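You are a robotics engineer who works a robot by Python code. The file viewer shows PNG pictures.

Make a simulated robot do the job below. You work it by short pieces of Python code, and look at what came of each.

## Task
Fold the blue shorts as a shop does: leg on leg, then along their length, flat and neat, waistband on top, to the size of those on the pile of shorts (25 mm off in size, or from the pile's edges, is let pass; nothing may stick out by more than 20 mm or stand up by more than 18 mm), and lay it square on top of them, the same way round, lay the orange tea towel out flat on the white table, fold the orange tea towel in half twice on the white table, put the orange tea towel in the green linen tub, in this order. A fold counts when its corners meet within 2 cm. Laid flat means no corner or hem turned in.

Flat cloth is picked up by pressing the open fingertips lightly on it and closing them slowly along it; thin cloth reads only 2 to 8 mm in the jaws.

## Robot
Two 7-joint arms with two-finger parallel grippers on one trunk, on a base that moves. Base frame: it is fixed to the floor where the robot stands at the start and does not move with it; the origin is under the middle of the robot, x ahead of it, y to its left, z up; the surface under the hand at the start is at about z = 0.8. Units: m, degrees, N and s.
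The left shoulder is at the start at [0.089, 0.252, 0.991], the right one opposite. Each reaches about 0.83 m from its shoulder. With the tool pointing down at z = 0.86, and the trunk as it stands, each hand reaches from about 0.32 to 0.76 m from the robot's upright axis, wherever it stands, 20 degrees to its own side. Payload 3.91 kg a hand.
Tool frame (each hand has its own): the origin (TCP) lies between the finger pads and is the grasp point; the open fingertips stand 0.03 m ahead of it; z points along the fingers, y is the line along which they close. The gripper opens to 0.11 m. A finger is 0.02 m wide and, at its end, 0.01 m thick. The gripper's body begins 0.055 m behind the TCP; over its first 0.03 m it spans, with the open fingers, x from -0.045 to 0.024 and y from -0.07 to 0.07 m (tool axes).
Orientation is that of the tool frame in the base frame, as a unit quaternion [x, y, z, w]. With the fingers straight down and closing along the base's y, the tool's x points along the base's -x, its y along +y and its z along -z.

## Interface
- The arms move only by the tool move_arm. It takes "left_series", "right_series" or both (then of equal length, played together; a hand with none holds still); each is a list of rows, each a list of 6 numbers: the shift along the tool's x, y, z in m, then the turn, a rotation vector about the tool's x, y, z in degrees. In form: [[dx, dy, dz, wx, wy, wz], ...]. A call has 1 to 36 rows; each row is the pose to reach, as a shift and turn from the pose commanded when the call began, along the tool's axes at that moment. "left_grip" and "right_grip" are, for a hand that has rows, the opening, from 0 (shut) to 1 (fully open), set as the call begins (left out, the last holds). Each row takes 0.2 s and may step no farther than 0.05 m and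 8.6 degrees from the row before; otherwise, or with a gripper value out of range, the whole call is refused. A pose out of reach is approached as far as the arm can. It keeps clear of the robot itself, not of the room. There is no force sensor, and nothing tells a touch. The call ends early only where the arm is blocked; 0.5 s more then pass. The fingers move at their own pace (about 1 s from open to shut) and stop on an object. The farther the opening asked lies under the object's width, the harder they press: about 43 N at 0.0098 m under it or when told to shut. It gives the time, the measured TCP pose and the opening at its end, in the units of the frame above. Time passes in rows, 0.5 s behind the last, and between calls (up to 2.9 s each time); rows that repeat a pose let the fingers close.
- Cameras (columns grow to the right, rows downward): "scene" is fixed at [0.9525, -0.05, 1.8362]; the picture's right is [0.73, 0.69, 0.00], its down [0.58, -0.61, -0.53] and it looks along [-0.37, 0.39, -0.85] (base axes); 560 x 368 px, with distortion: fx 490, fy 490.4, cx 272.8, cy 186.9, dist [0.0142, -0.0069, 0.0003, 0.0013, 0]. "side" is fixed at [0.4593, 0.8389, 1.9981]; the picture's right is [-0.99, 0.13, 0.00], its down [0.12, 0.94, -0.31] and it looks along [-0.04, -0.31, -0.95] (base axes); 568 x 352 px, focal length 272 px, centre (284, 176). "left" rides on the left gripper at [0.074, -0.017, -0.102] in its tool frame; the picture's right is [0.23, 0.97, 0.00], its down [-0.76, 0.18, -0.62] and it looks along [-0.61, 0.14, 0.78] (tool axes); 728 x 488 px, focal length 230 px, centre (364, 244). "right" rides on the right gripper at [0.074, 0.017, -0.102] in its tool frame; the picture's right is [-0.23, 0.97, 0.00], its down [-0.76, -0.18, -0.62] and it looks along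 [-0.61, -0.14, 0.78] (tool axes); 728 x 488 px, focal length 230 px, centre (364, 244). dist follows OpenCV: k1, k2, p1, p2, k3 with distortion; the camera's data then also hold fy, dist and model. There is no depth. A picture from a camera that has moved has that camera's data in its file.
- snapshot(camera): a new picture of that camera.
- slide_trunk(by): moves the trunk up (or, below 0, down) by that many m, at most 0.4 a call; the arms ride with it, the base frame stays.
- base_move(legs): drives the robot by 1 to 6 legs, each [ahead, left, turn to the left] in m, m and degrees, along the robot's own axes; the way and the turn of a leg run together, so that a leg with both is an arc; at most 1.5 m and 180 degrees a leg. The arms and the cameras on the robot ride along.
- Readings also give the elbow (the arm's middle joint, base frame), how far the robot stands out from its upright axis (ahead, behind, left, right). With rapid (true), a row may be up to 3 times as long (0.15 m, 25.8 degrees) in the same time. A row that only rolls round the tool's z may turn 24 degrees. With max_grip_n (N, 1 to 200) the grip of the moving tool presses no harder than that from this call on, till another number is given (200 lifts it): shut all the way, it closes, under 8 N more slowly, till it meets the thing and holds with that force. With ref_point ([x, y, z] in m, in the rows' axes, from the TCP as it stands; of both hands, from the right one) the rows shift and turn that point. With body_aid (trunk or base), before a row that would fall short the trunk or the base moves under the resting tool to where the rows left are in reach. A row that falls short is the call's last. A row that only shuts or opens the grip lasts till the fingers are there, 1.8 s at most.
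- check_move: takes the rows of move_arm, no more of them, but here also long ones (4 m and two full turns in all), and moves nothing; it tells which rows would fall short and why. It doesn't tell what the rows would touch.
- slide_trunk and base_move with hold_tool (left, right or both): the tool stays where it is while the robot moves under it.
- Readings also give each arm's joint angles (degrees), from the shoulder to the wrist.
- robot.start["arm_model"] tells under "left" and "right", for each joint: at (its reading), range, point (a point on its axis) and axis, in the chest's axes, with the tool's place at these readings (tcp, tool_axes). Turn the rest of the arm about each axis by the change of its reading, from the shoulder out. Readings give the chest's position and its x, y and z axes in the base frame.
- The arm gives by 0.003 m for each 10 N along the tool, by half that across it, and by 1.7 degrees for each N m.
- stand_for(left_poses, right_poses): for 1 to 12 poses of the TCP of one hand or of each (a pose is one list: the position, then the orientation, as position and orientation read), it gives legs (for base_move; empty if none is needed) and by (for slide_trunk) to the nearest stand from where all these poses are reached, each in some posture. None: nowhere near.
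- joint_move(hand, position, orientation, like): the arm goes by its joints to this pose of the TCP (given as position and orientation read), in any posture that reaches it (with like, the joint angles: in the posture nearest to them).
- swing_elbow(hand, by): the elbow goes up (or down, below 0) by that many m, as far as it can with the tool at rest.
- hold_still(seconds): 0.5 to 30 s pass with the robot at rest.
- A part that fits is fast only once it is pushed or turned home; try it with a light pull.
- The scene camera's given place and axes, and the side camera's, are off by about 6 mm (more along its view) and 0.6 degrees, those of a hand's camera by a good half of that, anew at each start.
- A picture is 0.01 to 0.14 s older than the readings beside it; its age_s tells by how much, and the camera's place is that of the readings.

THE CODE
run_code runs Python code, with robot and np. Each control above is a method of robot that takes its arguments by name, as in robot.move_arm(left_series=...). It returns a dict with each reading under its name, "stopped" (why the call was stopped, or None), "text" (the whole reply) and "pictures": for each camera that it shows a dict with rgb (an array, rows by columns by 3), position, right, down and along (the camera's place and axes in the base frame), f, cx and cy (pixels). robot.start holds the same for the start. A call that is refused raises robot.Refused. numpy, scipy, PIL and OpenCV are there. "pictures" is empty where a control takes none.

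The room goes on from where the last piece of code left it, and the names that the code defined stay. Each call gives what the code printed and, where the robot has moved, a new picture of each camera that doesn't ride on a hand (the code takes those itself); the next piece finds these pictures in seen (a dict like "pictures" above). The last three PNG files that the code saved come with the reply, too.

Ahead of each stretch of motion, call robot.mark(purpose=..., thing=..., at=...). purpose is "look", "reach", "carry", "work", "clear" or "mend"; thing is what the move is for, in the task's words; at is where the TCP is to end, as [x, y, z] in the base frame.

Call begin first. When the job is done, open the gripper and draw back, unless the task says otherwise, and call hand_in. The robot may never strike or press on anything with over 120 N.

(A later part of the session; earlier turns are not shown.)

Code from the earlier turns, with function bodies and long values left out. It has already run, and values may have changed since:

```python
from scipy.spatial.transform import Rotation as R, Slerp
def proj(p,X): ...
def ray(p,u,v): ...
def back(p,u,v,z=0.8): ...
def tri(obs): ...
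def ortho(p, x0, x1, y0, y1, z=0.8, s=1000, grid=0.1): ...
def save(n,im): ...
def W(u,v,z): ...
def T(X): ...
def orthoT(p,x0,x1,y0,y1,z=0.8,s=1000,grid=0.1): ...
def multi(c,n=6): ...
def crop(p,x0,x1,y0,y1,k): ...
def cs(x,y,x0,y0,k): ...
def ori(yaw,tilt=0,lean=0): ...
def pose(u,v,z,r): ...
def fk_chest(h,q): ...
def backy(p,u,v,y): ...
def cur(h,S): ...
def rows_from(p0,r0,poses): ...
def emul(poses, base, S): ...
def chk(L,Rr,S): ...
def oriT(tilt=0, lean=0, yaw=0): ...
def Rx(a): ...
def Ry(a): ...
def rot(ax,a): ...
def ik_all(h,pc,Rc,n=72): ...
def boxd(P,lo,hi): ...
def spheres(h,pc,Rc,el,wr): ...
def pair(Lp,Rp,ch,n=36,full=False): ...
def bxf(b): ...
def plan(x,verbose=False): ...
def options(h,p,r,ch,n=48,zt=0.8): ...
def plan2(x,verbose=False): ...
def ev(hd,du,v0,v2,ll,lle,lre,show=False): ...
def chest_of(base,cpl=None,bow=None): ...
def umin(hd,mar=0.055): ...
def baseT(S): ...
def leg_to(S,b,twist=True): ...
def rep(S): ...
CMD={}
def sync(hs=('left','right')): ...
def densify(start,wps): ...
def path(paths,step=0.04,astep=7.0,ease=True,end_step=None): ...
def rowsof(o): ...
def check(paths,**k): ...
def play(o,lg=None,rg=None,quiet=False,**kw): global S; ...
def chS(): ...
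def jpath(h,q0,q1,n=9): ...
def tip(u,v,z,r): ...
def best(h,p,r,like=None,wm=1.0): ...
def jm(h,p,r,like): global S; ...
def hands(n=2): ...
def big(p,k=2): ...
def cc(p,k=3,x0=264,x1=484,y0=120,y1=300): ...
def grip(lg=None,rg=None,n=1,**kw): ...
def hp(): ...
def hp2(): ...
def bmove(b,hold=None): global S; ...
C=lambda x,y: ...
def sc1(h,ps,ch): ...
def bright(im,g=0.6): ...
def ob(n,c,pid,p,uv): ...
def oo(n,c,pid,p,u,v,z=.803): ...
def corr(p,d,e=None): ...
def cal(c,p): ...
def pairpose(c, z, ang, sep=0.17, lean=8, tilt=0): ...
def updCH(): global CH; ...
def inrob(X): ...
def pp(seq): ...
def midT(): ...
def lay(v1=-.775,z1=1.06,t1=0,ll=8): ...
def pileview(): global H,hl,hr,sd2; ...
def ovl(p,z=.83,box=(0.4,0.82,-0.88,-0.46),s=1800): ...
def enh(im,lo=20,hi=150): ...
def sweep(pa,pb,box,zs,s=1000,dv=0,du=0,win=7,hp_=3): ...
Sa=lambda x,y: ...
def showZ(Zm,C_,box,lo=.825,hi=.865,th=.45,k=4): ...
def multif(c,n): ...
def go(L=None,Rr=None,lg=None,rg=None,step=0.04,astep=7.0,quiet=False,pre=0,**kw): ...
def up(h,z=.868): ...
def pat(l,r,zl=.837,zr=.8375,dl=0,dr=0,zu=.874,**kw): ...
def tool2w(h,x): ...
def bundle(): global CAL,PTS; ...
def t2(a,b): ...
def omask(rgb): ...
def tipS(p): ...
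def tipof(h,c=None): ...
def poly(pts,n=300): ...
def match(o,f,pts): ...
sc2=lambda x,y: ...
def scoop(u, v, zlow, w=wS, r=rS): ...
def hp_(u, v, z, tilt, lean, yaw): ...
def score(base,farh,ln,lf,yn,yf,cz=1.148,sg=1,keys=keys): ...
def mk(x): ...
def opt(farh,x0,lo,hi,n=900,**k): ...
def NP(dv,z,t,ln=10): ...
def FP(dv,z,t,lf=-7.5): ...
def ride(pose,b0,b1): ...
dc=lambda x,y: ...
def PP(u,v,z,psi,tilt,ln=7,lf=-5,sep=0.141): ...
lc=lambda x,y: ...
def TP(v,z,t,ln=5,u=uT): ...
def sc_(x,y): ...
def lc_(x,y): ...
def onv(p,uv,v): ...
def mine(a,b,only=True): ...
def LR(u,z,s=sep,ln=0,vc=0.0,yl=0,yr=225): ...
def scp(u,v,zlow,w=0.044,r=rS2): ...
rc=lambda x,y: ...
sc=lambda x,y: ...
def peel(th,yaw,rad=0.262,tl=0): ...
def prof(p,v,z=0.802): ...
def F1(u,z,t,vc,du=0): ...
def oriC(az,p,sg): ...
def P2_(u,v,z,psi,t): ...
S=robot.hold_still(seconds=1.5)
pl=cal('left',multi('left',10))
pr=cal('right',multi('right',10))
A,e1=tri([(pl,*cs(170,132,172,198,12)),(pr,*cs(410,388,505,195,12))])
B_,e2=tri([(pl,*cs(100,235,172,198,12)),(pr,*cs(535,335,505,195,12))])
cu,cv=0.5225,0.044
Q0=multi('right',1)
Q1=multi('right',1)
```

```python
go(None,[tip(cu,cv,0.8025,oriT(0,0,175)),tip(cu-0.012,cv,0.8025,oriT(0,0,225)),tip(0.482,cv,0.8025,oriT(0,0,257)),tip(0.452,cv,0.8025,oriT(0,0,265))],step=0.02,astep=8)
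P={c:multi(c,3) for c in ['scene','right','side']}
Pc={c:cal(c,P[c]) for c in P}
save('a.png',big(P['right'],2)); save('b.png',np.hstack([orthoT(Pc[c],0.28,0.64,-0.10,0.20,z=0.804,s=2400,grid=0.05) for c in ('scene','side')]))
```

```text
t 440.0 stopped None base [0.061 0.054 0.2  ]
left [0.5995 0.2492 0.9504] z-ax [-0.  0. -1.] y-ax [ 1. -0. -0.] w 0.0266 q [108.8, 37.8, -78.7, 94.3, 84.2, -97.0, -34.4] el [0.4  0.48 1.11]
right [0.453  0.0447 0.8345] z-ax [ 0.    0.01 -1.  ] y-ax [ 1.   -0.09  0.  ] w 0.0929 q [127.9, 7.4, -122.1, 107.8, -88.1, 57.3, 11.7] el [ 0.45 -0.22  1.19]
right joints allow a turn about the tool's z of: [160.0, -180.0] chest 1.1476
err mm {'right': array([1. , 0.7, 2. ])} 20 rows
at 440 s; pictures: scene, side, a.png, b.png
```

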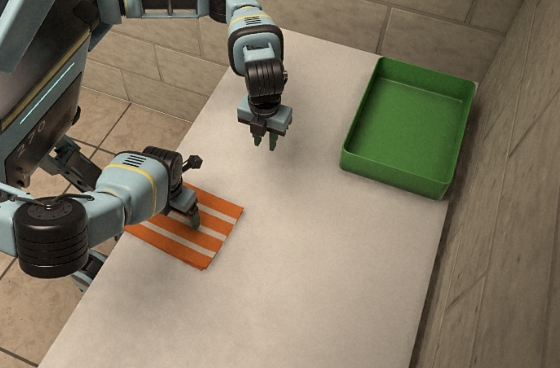

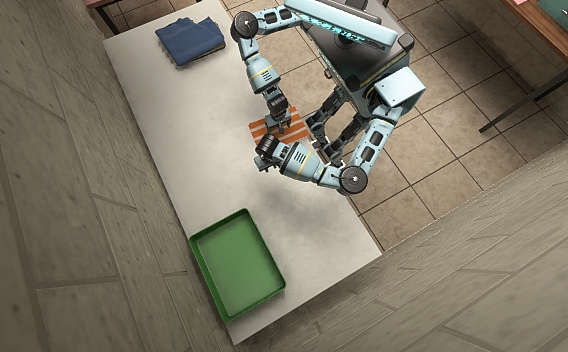

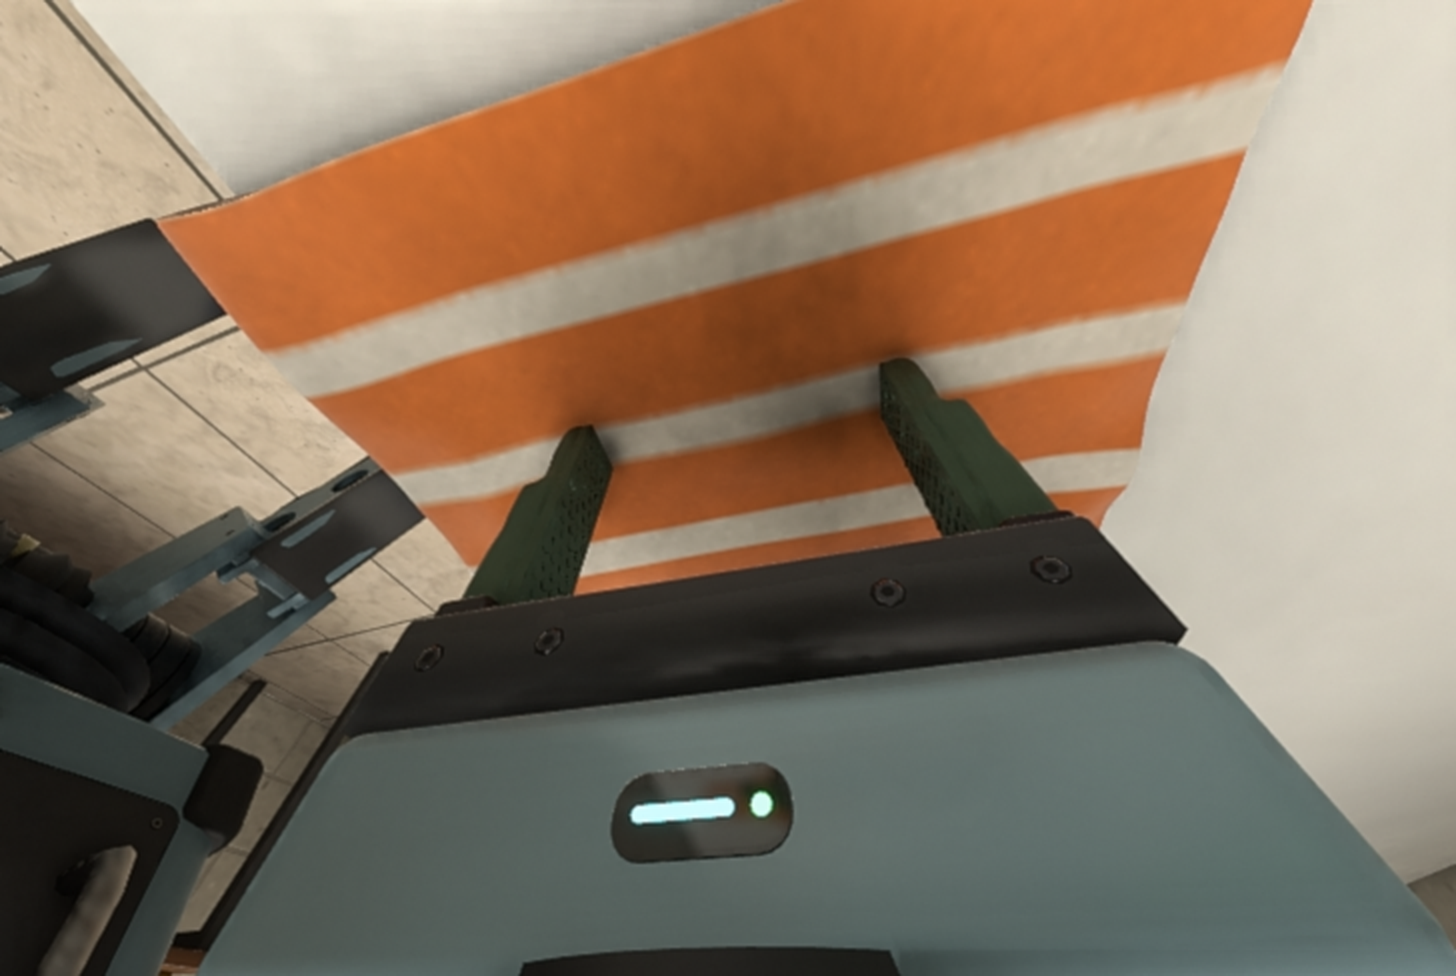

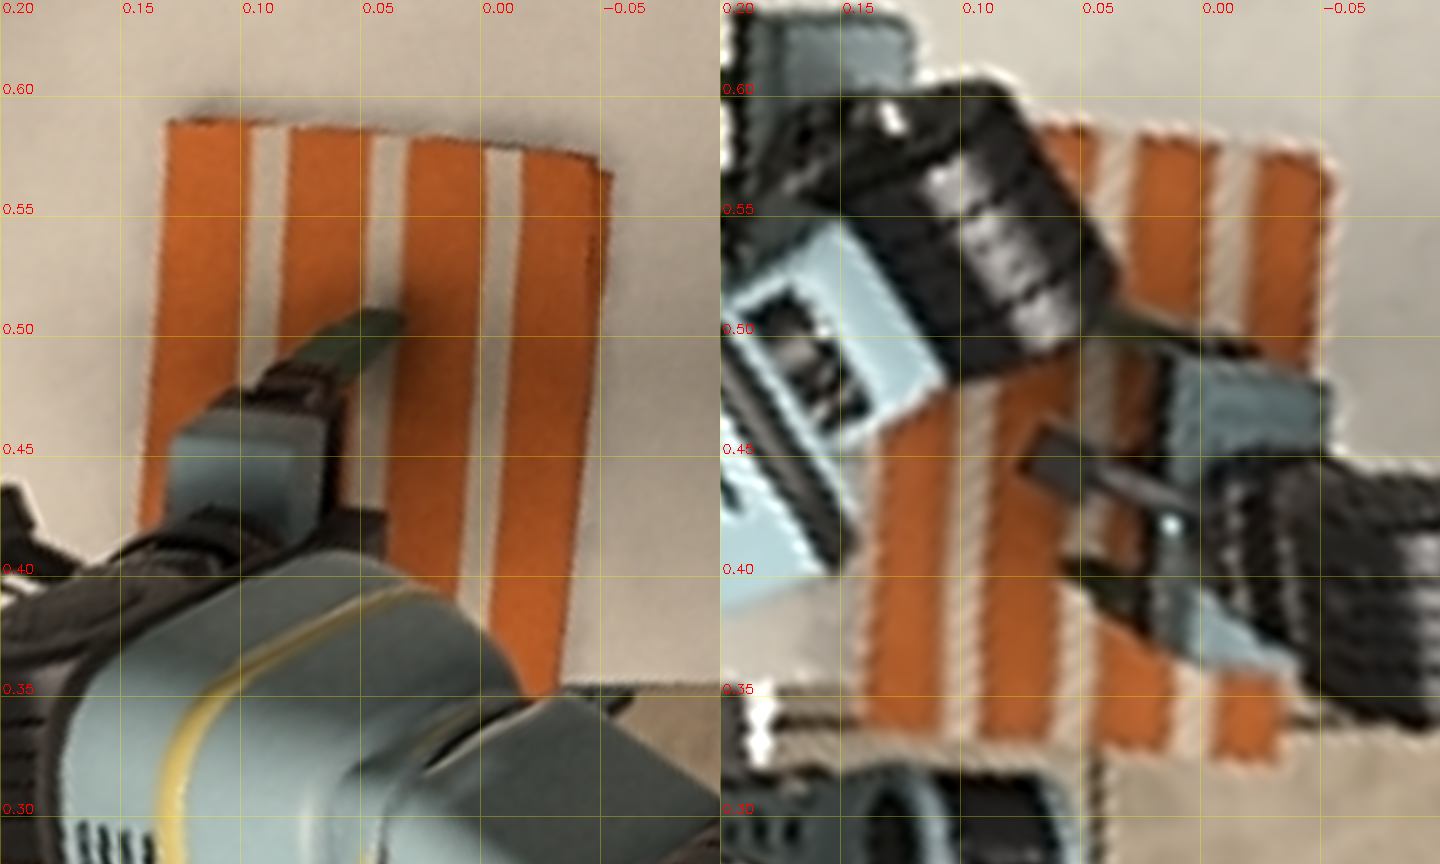

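```python
B7=(-0.17,0.15,-3); azC,pC=-14,18
rC=oriC(azC,pC,1); zC=T(rC.apply([0,0,1]))
G=np.array([0.349,0.050,0.8035]); pre=G-0.075*zC
print(pre)
Lmid=tip(0.335,0.225,0.92,oriC(-8,52,1))
Le=emul([Lmid],B7,S)[0]; print(tipof('left',Le))
Rw=[tip(0.447,cv,0.8025,oriT(0,0,265)),tip(0.447,cv,0.83,oriT(0,0,265)),tip(0.47,-0.06,0.90,oriT(0,0,262)),tip(0.52,-0.24,0.94,oriT(0,0,255))]
c0=CMD['left']
def mix(a,b,t): return (a[0]+(b[0]-a[0])*t,Slerp([0,1],R.concatenate([a[1],b[1]]))(t))
Lw=[mix(c0,Le,t) for t in (0.02,0.1,0.45,1)]
print([round(float(pair(a,b,chS())),3) for a,b in zip(Lw,Rw)])
L2=[tip(0.285,0.10,0.86,oriC(-13,26,1)),tip(*pre,rC),tip(*G,rC)]
Rp=ride(Rw[-1],baseT(S),B7); print(tipof('right',Rp))
print([round(float(pair(a,Rp,chest_of(B7))),3) for a in L2])
# lift and turn down
Rv=lambda a: R.from_rotvec(np.radians(a)*(W(0,1,0)-W(0,0,0)))
Rz=lambda a: R.from_euler('z',a,degrees=True)
L3=[tip(0.362,0.052,0.86,Rv(12)*rC),tip(0.395,0.075,0.97,Rv(42)*rC),tip(0.42,0.13,1.06,Rz(15)*Rv(66)*rC)]
print([round(float(pair(a,Rp,chest_of(B7))),3) for a in L3])
print(chk(Lw+emul(L2+L3,B7,S),Rw+[Rw[-1]]*6,S)['text'])
```

```text
[0.27978954 0.0672561  0.82667627]
[0.56083668 0.15704095 0.92      ]
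[0.114, 0.092, 0.082, 0.053]
[ 0.27206357 -0.1691423   0.94      ]
[0.073, 0.096, 0.097]
[0.097, 0.097, 0.096]
every row is in reach
at 440 s; pictures: scene, side
```

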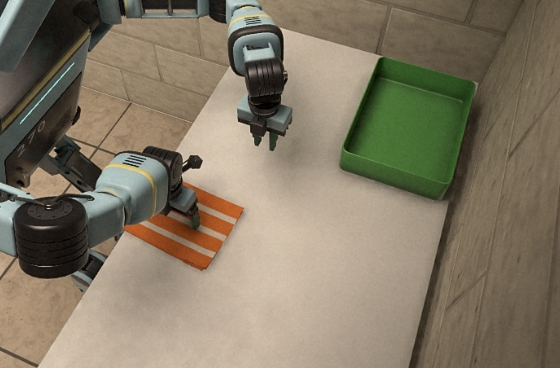

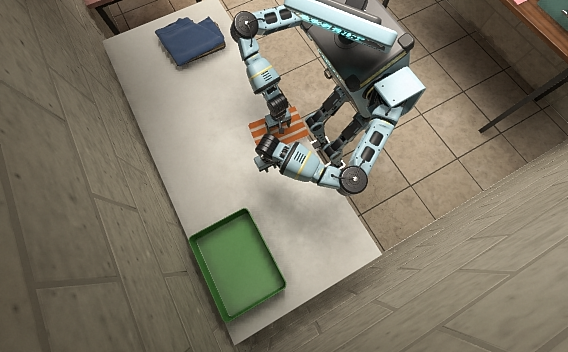

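```python
play({'right':[Rw[0]]},quiet=True)
robot.mark(purpose='clear',thing='orange tea towel',at=list(Rw[-1][0]))
go(Lw[1:],Rw[1:],lg=0.58,step=0.035,quiet=True)
robot.mark(purpose='reach',thing='orange tea towel',at=list(tip(*G,rC)[0]))
bmove(B7)
go(L2[:2],None,step=0.035)
P={c:multi(c,4) for c in ['scene','left','side']}
Pc={c:cal(c,P[c]) for c in P}
save('a.png',big(P['left'],2)); save('b.png',np.hstack([orthoT(Pc[c],0.24,0.60,-0.10,0.20,z=0.804,s=2400,grid=0.05) for c in ('scene','side')]))
```

```text
t 445.3 stopped None base [-0.173  0.146 -3.   ]
left [0.3131 0.2301 0.9439] z-ax [ 0.61 -0.08 -0.79] y-ax [ 0.78 -0.11  0.62] w 0.0637 q [104.7, 35.9, -86.6, 128.0, 42.3, -90.6, -4.3] el [0.19 0.55 1.08]
right [ 0.2699 -0.1665  0.9702] z-ax [ 0.  0. -1.] y-ax [ 0.95 -0.31 -0.  ] w 0.0930 q [144.9, 55.6, -121.9, 113.7, -78.4, 76.6, -22.8] el [ 0.05 -0.37  1.23]
 chest 1.1483
t 447.1 stopped None base [-0.173  0.147 -3.   ]
left [0.2517 0.0742 0.8355] z-ax [ 0.92 -0.23 -0.31] y-ax [ 0.3  -0.07  0.95] w 0.0637 q [89.4, 6.2, -113.8, 111.2, -14.7, -99.3, 16.3] el [0.19 0.39 0.98]
right [ 0.27   -0.1667  0.9699] z-ax [-0.  0. -1.] y-ax [ 0.95 -0.31 -0.  ] w 0.0930 q [144.8, 55.6, -122.0, 113.7, -78.5, 76.6, -22.8] el [ 0.05 -0.37  1.23]
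left joints allow a turn about the tool's z of: [110.0, -210.0] chest 1.1487
err mm {'left': array([-0.4,  0.1, -0.4])} 7 rows
at 447 s; pictures: scene, side, a.png, b.png
```

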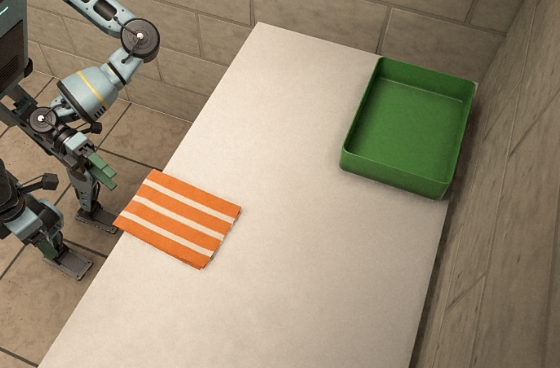

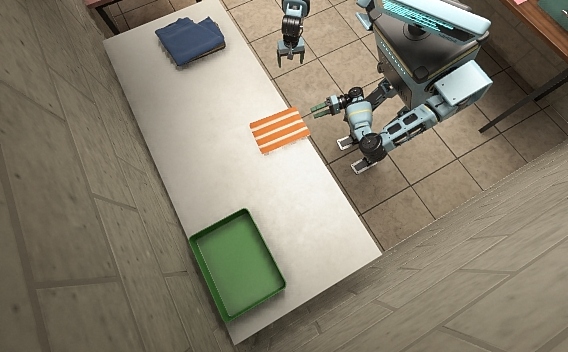

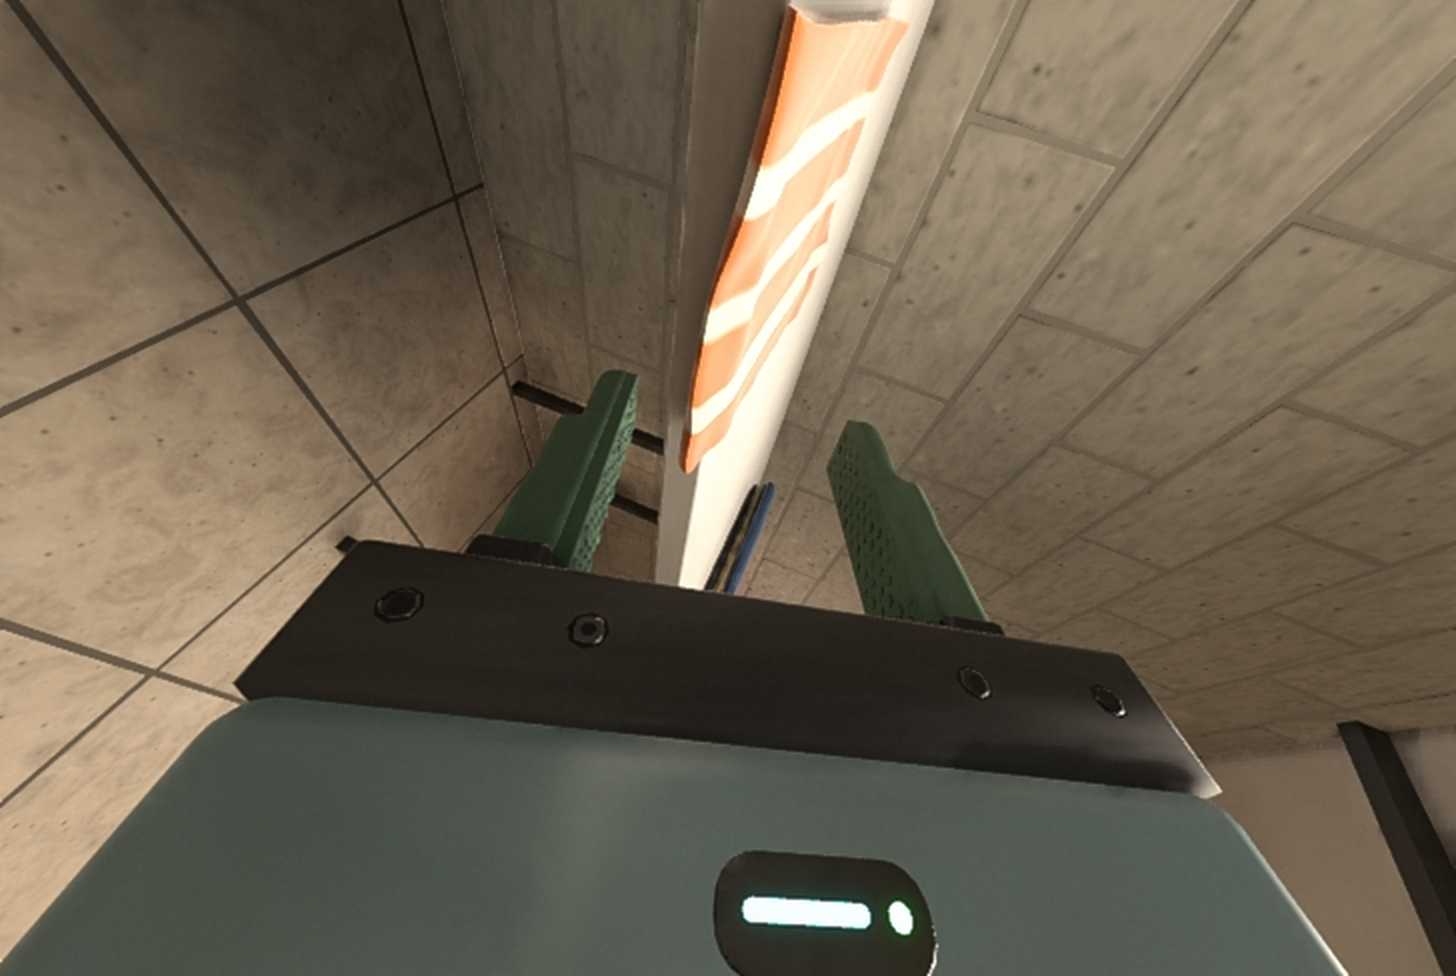

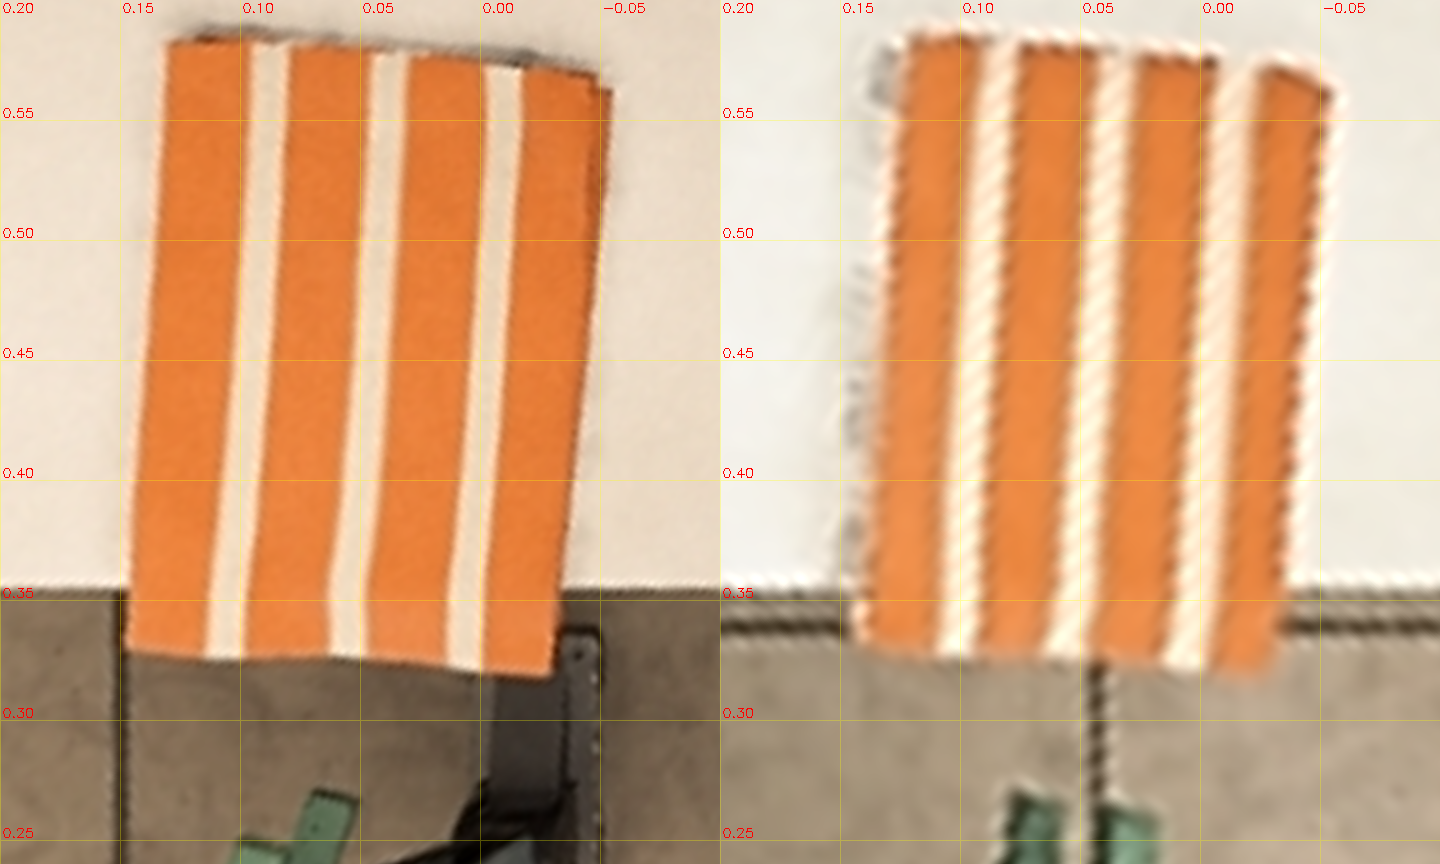

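```python
G=np.array([0.3525,0.059,0.8025])
go([tip(*(G-0.035*zC+[0,0,-0.003]),rC),tip(*G,rC)],None,step=0.022)
P={c:multi(c,6) for c in ['scene','left','side']}
Pc={c:cal(c,P[c]) for c in P}
save('a.png',crop(P['left'],260,480,90,290,5)); save('b.png',np.hstack([orthoT(Pc[c],0.26,0.44,-0.04,0.16,z=0.801,s=3600,grid=0.02) for c in ('scene','side')]))
```

```text
t 448.5 stopped None base [-0.173  0.147 -3.   ]
left [0.3252 0.0657 0.8116] z-ax [ 0.92 -0.23 -0.31] y-ax [ 0.3  -0.07  0.95] w 0.0637 q [90.8, 6.5, -112.1, 98.0, -12.9, -85.1, 18.4] el [0.2  0.39 0.98]
right [ 0.27   -0.1667  0.9699] z-ax [ 0.  0. -1.] y-ax [ 0.95 -0.31 -0.  ] w 0.0930 q [144.9, 55.6, -121.9, 113.7, -78.4, 76.7, -22.8] el [ 0.05 -0.38  1.22]
left joints allow a turn about the tool's z of: [110.0, -210.0] chest 1.1481
err mm {'left': array([ 0.4, -0.2, -0.2])} 5 rows
at 448 s; pictures: scene, side, a.png, b.png
```

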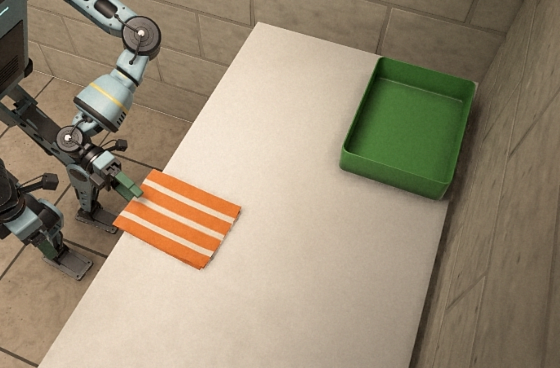

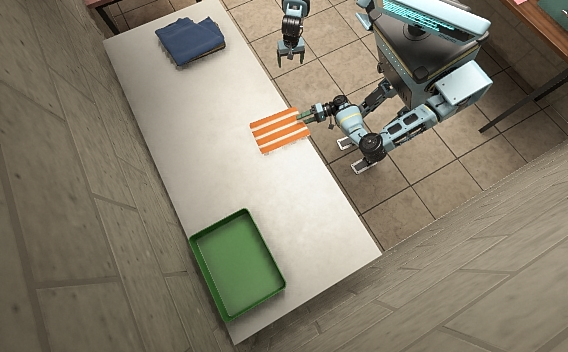

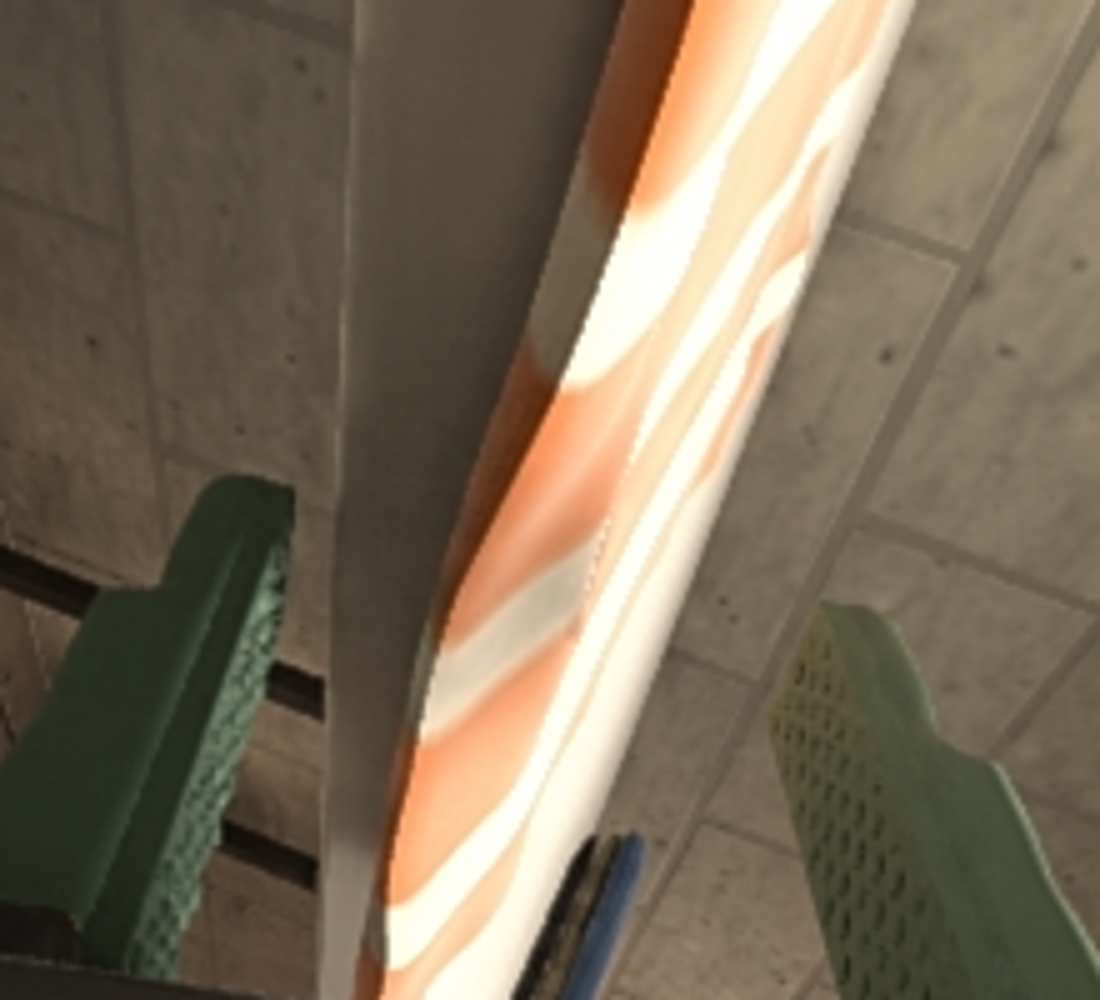

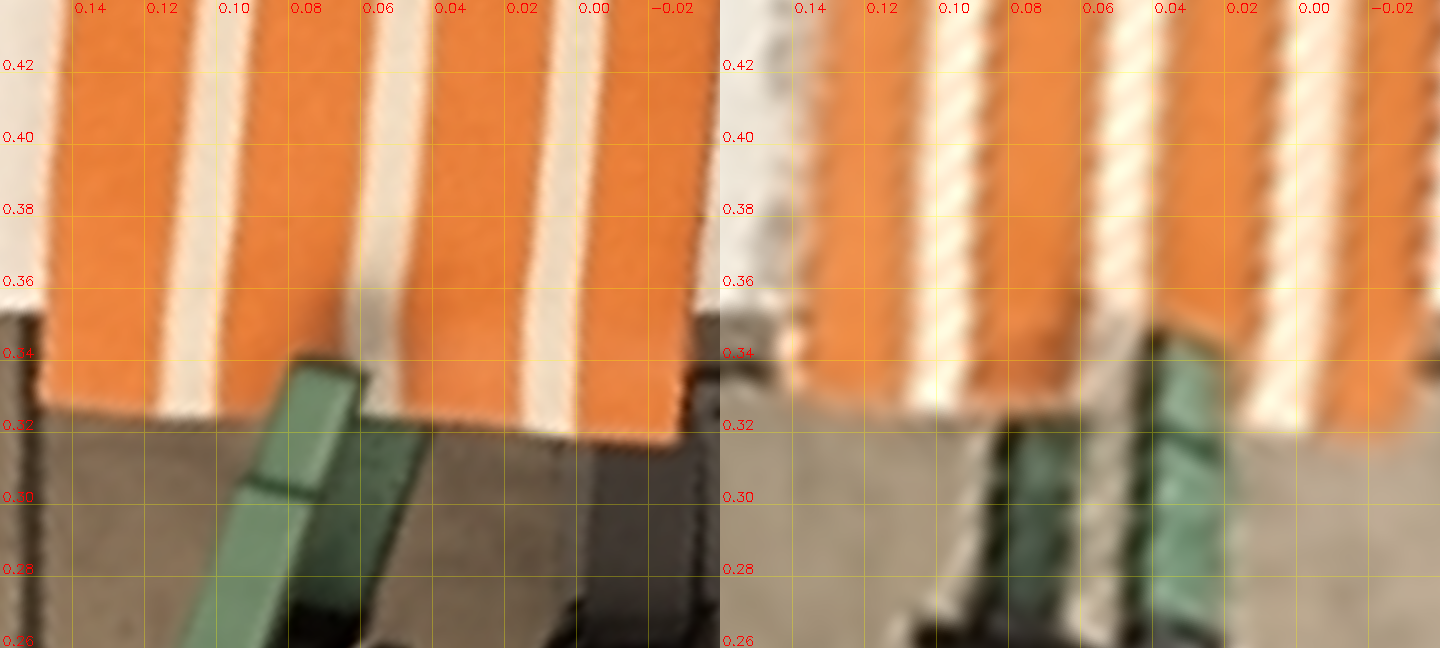

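```python
grip(0.0,None,1,max_grip_n=30); rep(S)
P={c:multi(c,4) for c in ['scene','left']}
Pc={c:cal(c,P[c]) for c in P}
save('a.png',crop(P['left'],260,480,90,290,5)); save('b.png',orthoT(Pc['scene'],0.26,0.62,-0.08,0.18,z=0.803,s=2800,grid=0.05))
```

```text
t 450.9 stopped None base [-0.173  0.147 -3.   ]
left [0.3253 0.0657 0.8123] z-ax [ 0.92 -0.23 -0.31] y-ax [ 0.3  -0.07  0.95] w 0.0040 q [90.9, 6.5, -112.1, 98.0, -13.0, -85.1, 18.4] el [0.2  0.39 0.98]
right [ 0.27   -0.1667  0.9699] z-ax [ 0.  0. -1.] y-ax [ 0.95 -0.31 -0.  ] w 0.0930 q [144.9, 55.6, -121.9, 113.7, -78.4, 76.7, -22.8] el [ 0.05 -0.38  1.22]
left joints allow a turn about the tool's z of: [110.0, -210.0] chest 1.1481
at 451 s; pictures: scene, side, a.png, b.png
```

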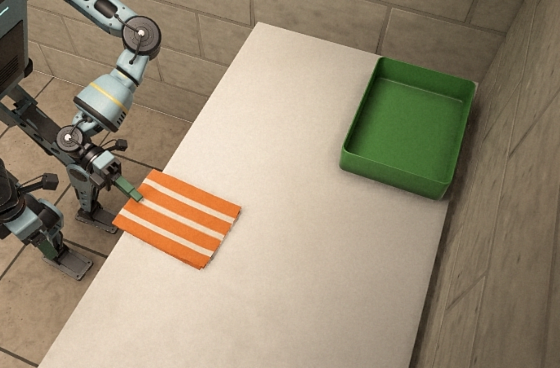

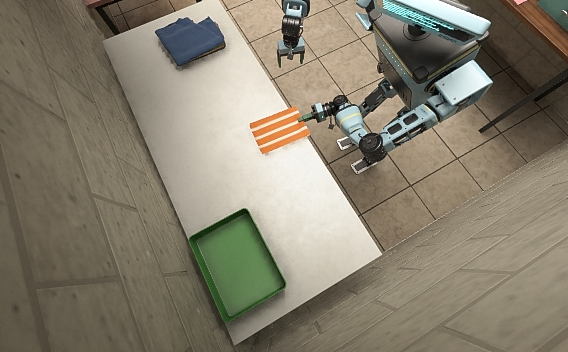

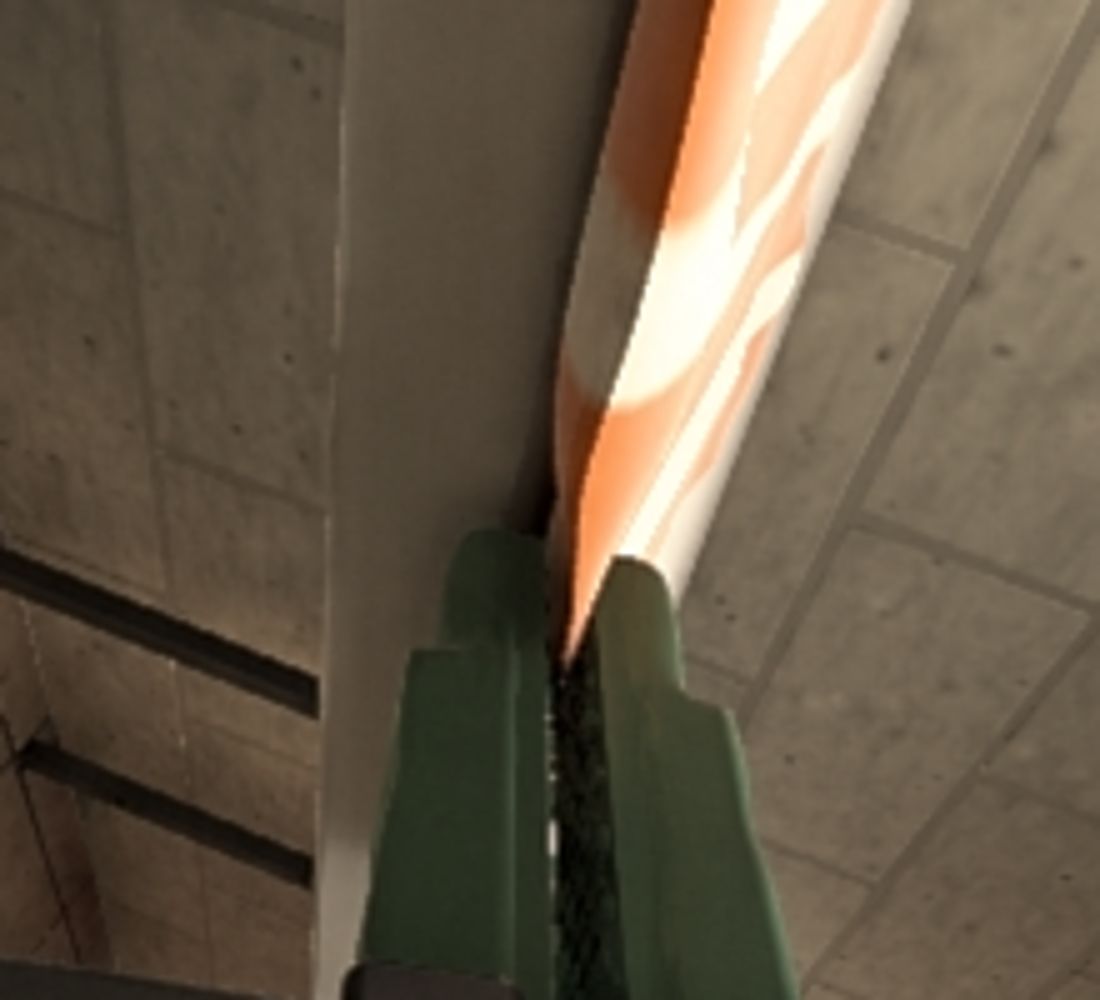

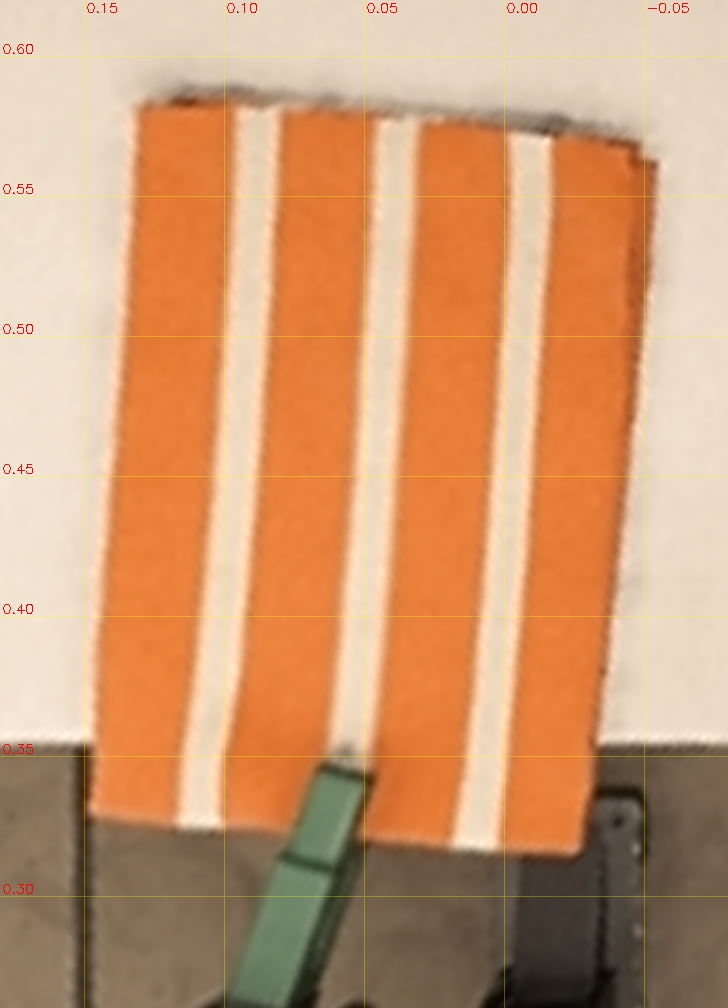

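```python
ax=W(np.cos(np.radians(86)),np.sin(np.radians(86)),0)-W(0,0,0)
def rPk(a,yaw): return Rz(yaw)*R.from_rotvec(np.radians(a)*ax)*rC
print((rPk(72,94).inv()*TP(0.3,1,0,10)[1]).magnitude()*57.3)
BT=(0.176,0.22,-20)
robot.mark(purpose='carry',thing='orange tea towel',at=list(TP(0.59,0.822,8,10,0.897)[0]))
go([tip(0.353,0.059,0.825,rPk(3,0)),tip(0.372,0.059,0.875,rPk(18,0)),tip(0.40,0.06,0.935,rPk(38,0))],None,step=0.025,astep=6)
P={c:multi(c,4) for c in ['scene','left','side']}
Pc={c:cal(c,P[c]) for c in P}
save('a.png',big(P['left'],2)); save('b.png',crop(P['scene'],70,260,110,290,6))
```

```text
3.125046752997728
t 452.9 stopped None base [-0.173  0.147 -3.   ]
left [0.3846 0.0659 0.9592] z-ax [ 0.53 -0.2  -0.82] y-ax [ 0.82 -0.11  0.56] w 0.0042 q [108.6, 10.0, -84.6, 93.7, 50.7, -80.0, -12.1] el [0.23 0.41 1.1 ]
right [ 0.27   -0.1666  0.9698] z-ax [-0.  0. -1.] y-ax [ 0.95 -0.31 -0.  ] w 0.0930 q [144.9, 55.6, -121.9, 113.7, -78.4, 76.7, -22.8] el [ 0.05 -0.38  1.22]
left joints allow a turn about the tool's z of: [180.0, -230.0] chest 1.1481
err mm {'left': array([ 0.7, -0.2, -0.4])} 8 rows
at 453 s; pictures: scene, side, a.png, b.png
```

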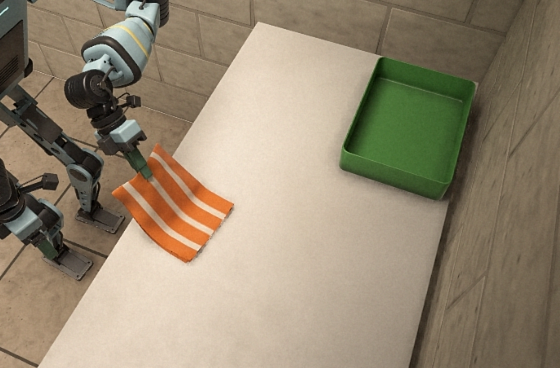

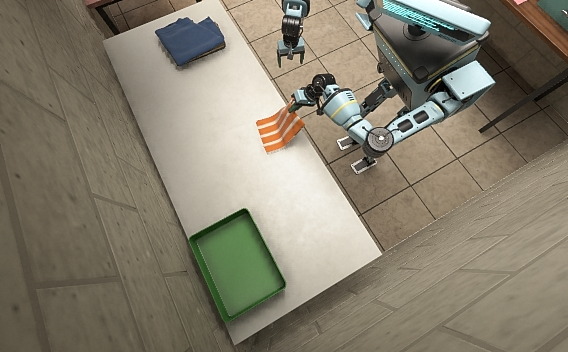

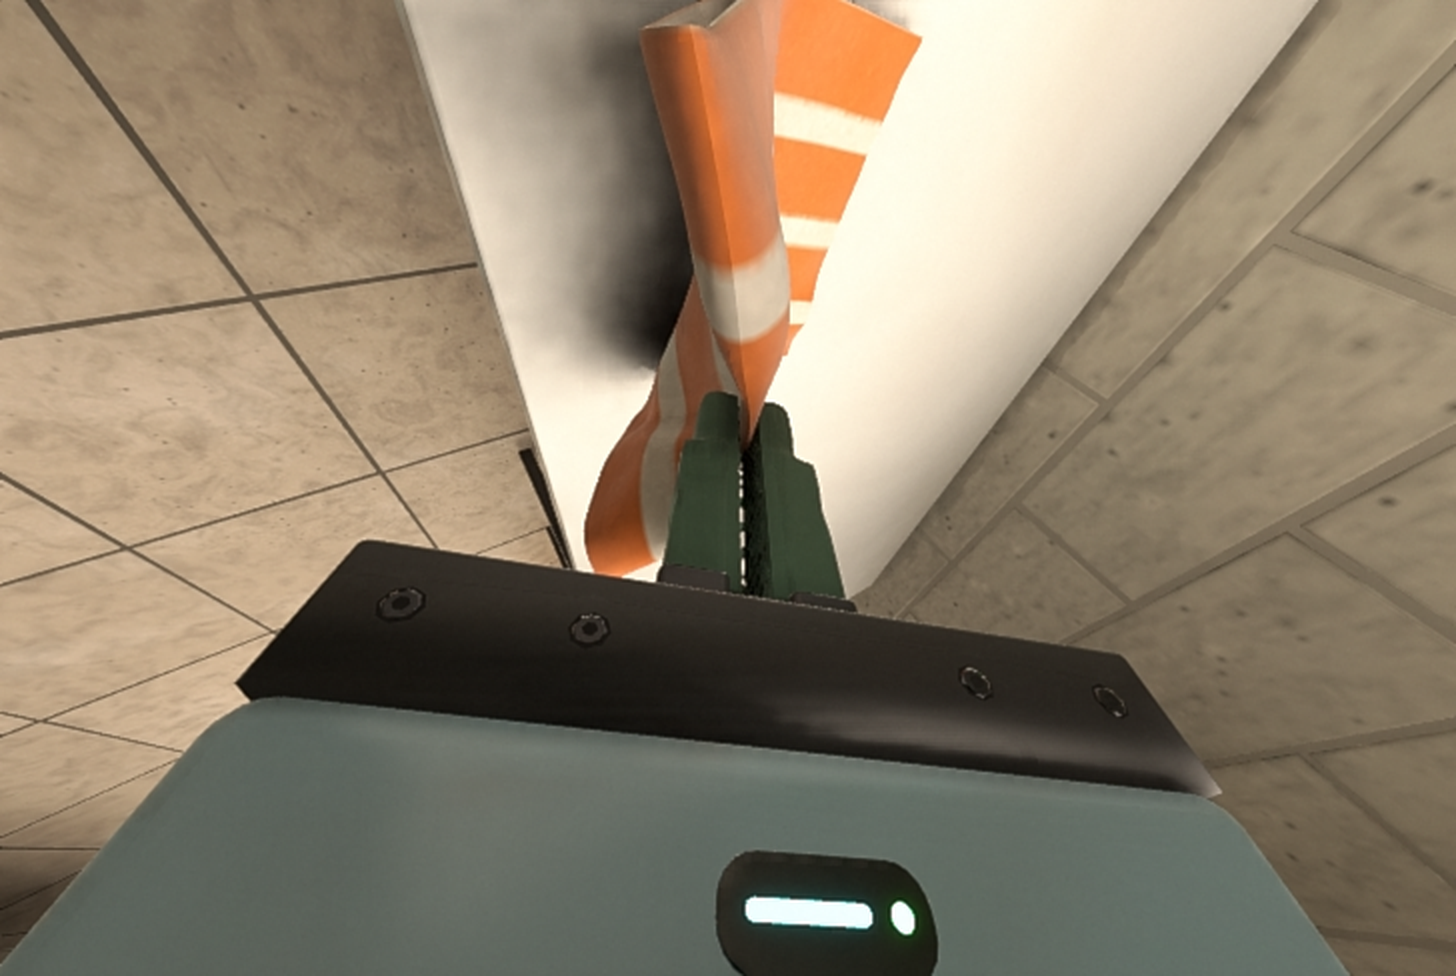

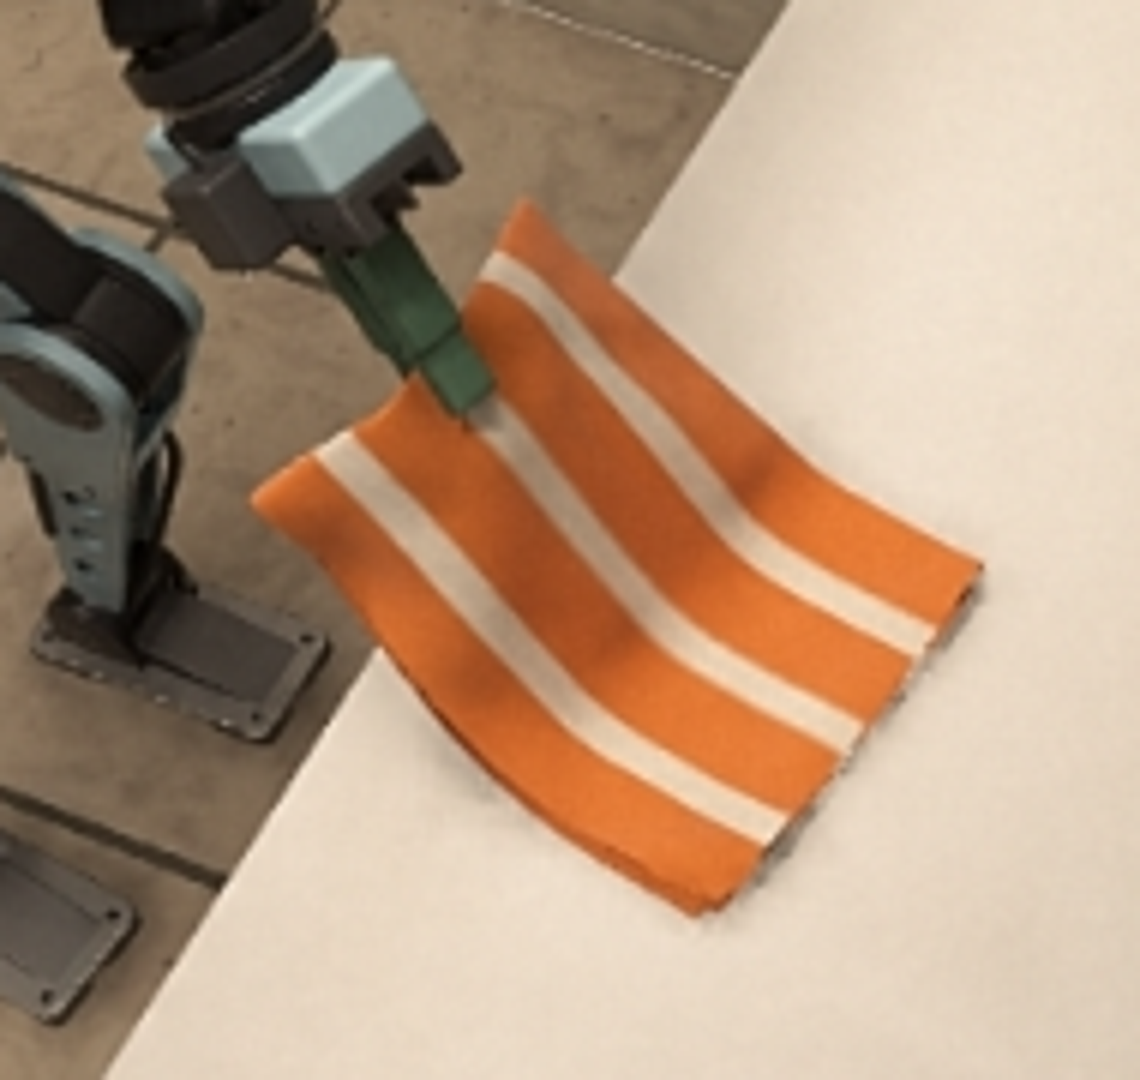

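```python
go([tip(0.425,0.065,1.01,rPk(60,2)),tip(0.435,0.10,1.065,rPk(72,20)),tip(0.435,0.16,1.075,rPk(72,55))],None,step=0.025,astep=5.5)
```

```text
t 456.9 stopped None base [-0.173  0.147 -3.   ]
left [0.4315 0.1629 1.1042] z-ax [ 0.13 -0.11 -0.99] y-ax [0.67 0.74 0.  ] w 0.0040 q [121.4, 10.4, -68.6, 66.0, 82.2, -103.0, 15.6] el [0.23 0.41 1.18]
right [ 0.2701 -0.1668  0.9698] z-ax [ 0.  0. -1.] y-ax [ 0.95 -0.31 -0.  ] w 0.0930 q [145.0, 55.6, -121.9, 113.7, -78.4, 76.7, -22.8] el [ 0.05 -0.38  1.22]
left joints allow a turn about the tool's z of: [180.0, -160.0] chest 1.1478
err mm {'left': array([ 0.3, -0.3, -0.4])} 16 rows
at 457 s; pictures: scene, side
```

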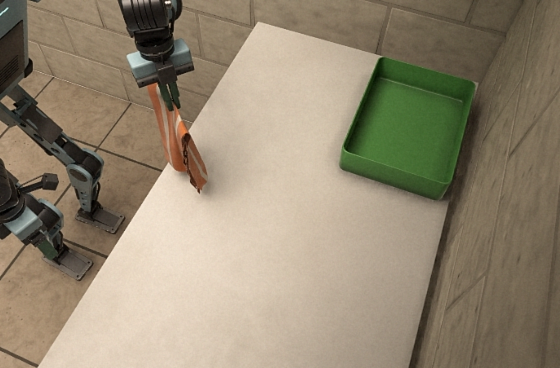

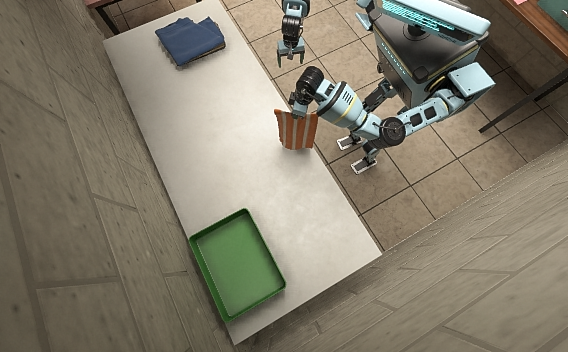

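```python
P={c:multi(c,4) for c in ['scene','left','side']}
Pc={c:cal(c,P[c]) for c in P}
save('a.png',big(P['left'],2)); save('b.png',crop(P['scene'],90,260,50,230,6)); save('c.png',crop(P['side'],250,350,90,190,9))
```

```text
at 459 s; pictures: a.png, b.png, c.png
```

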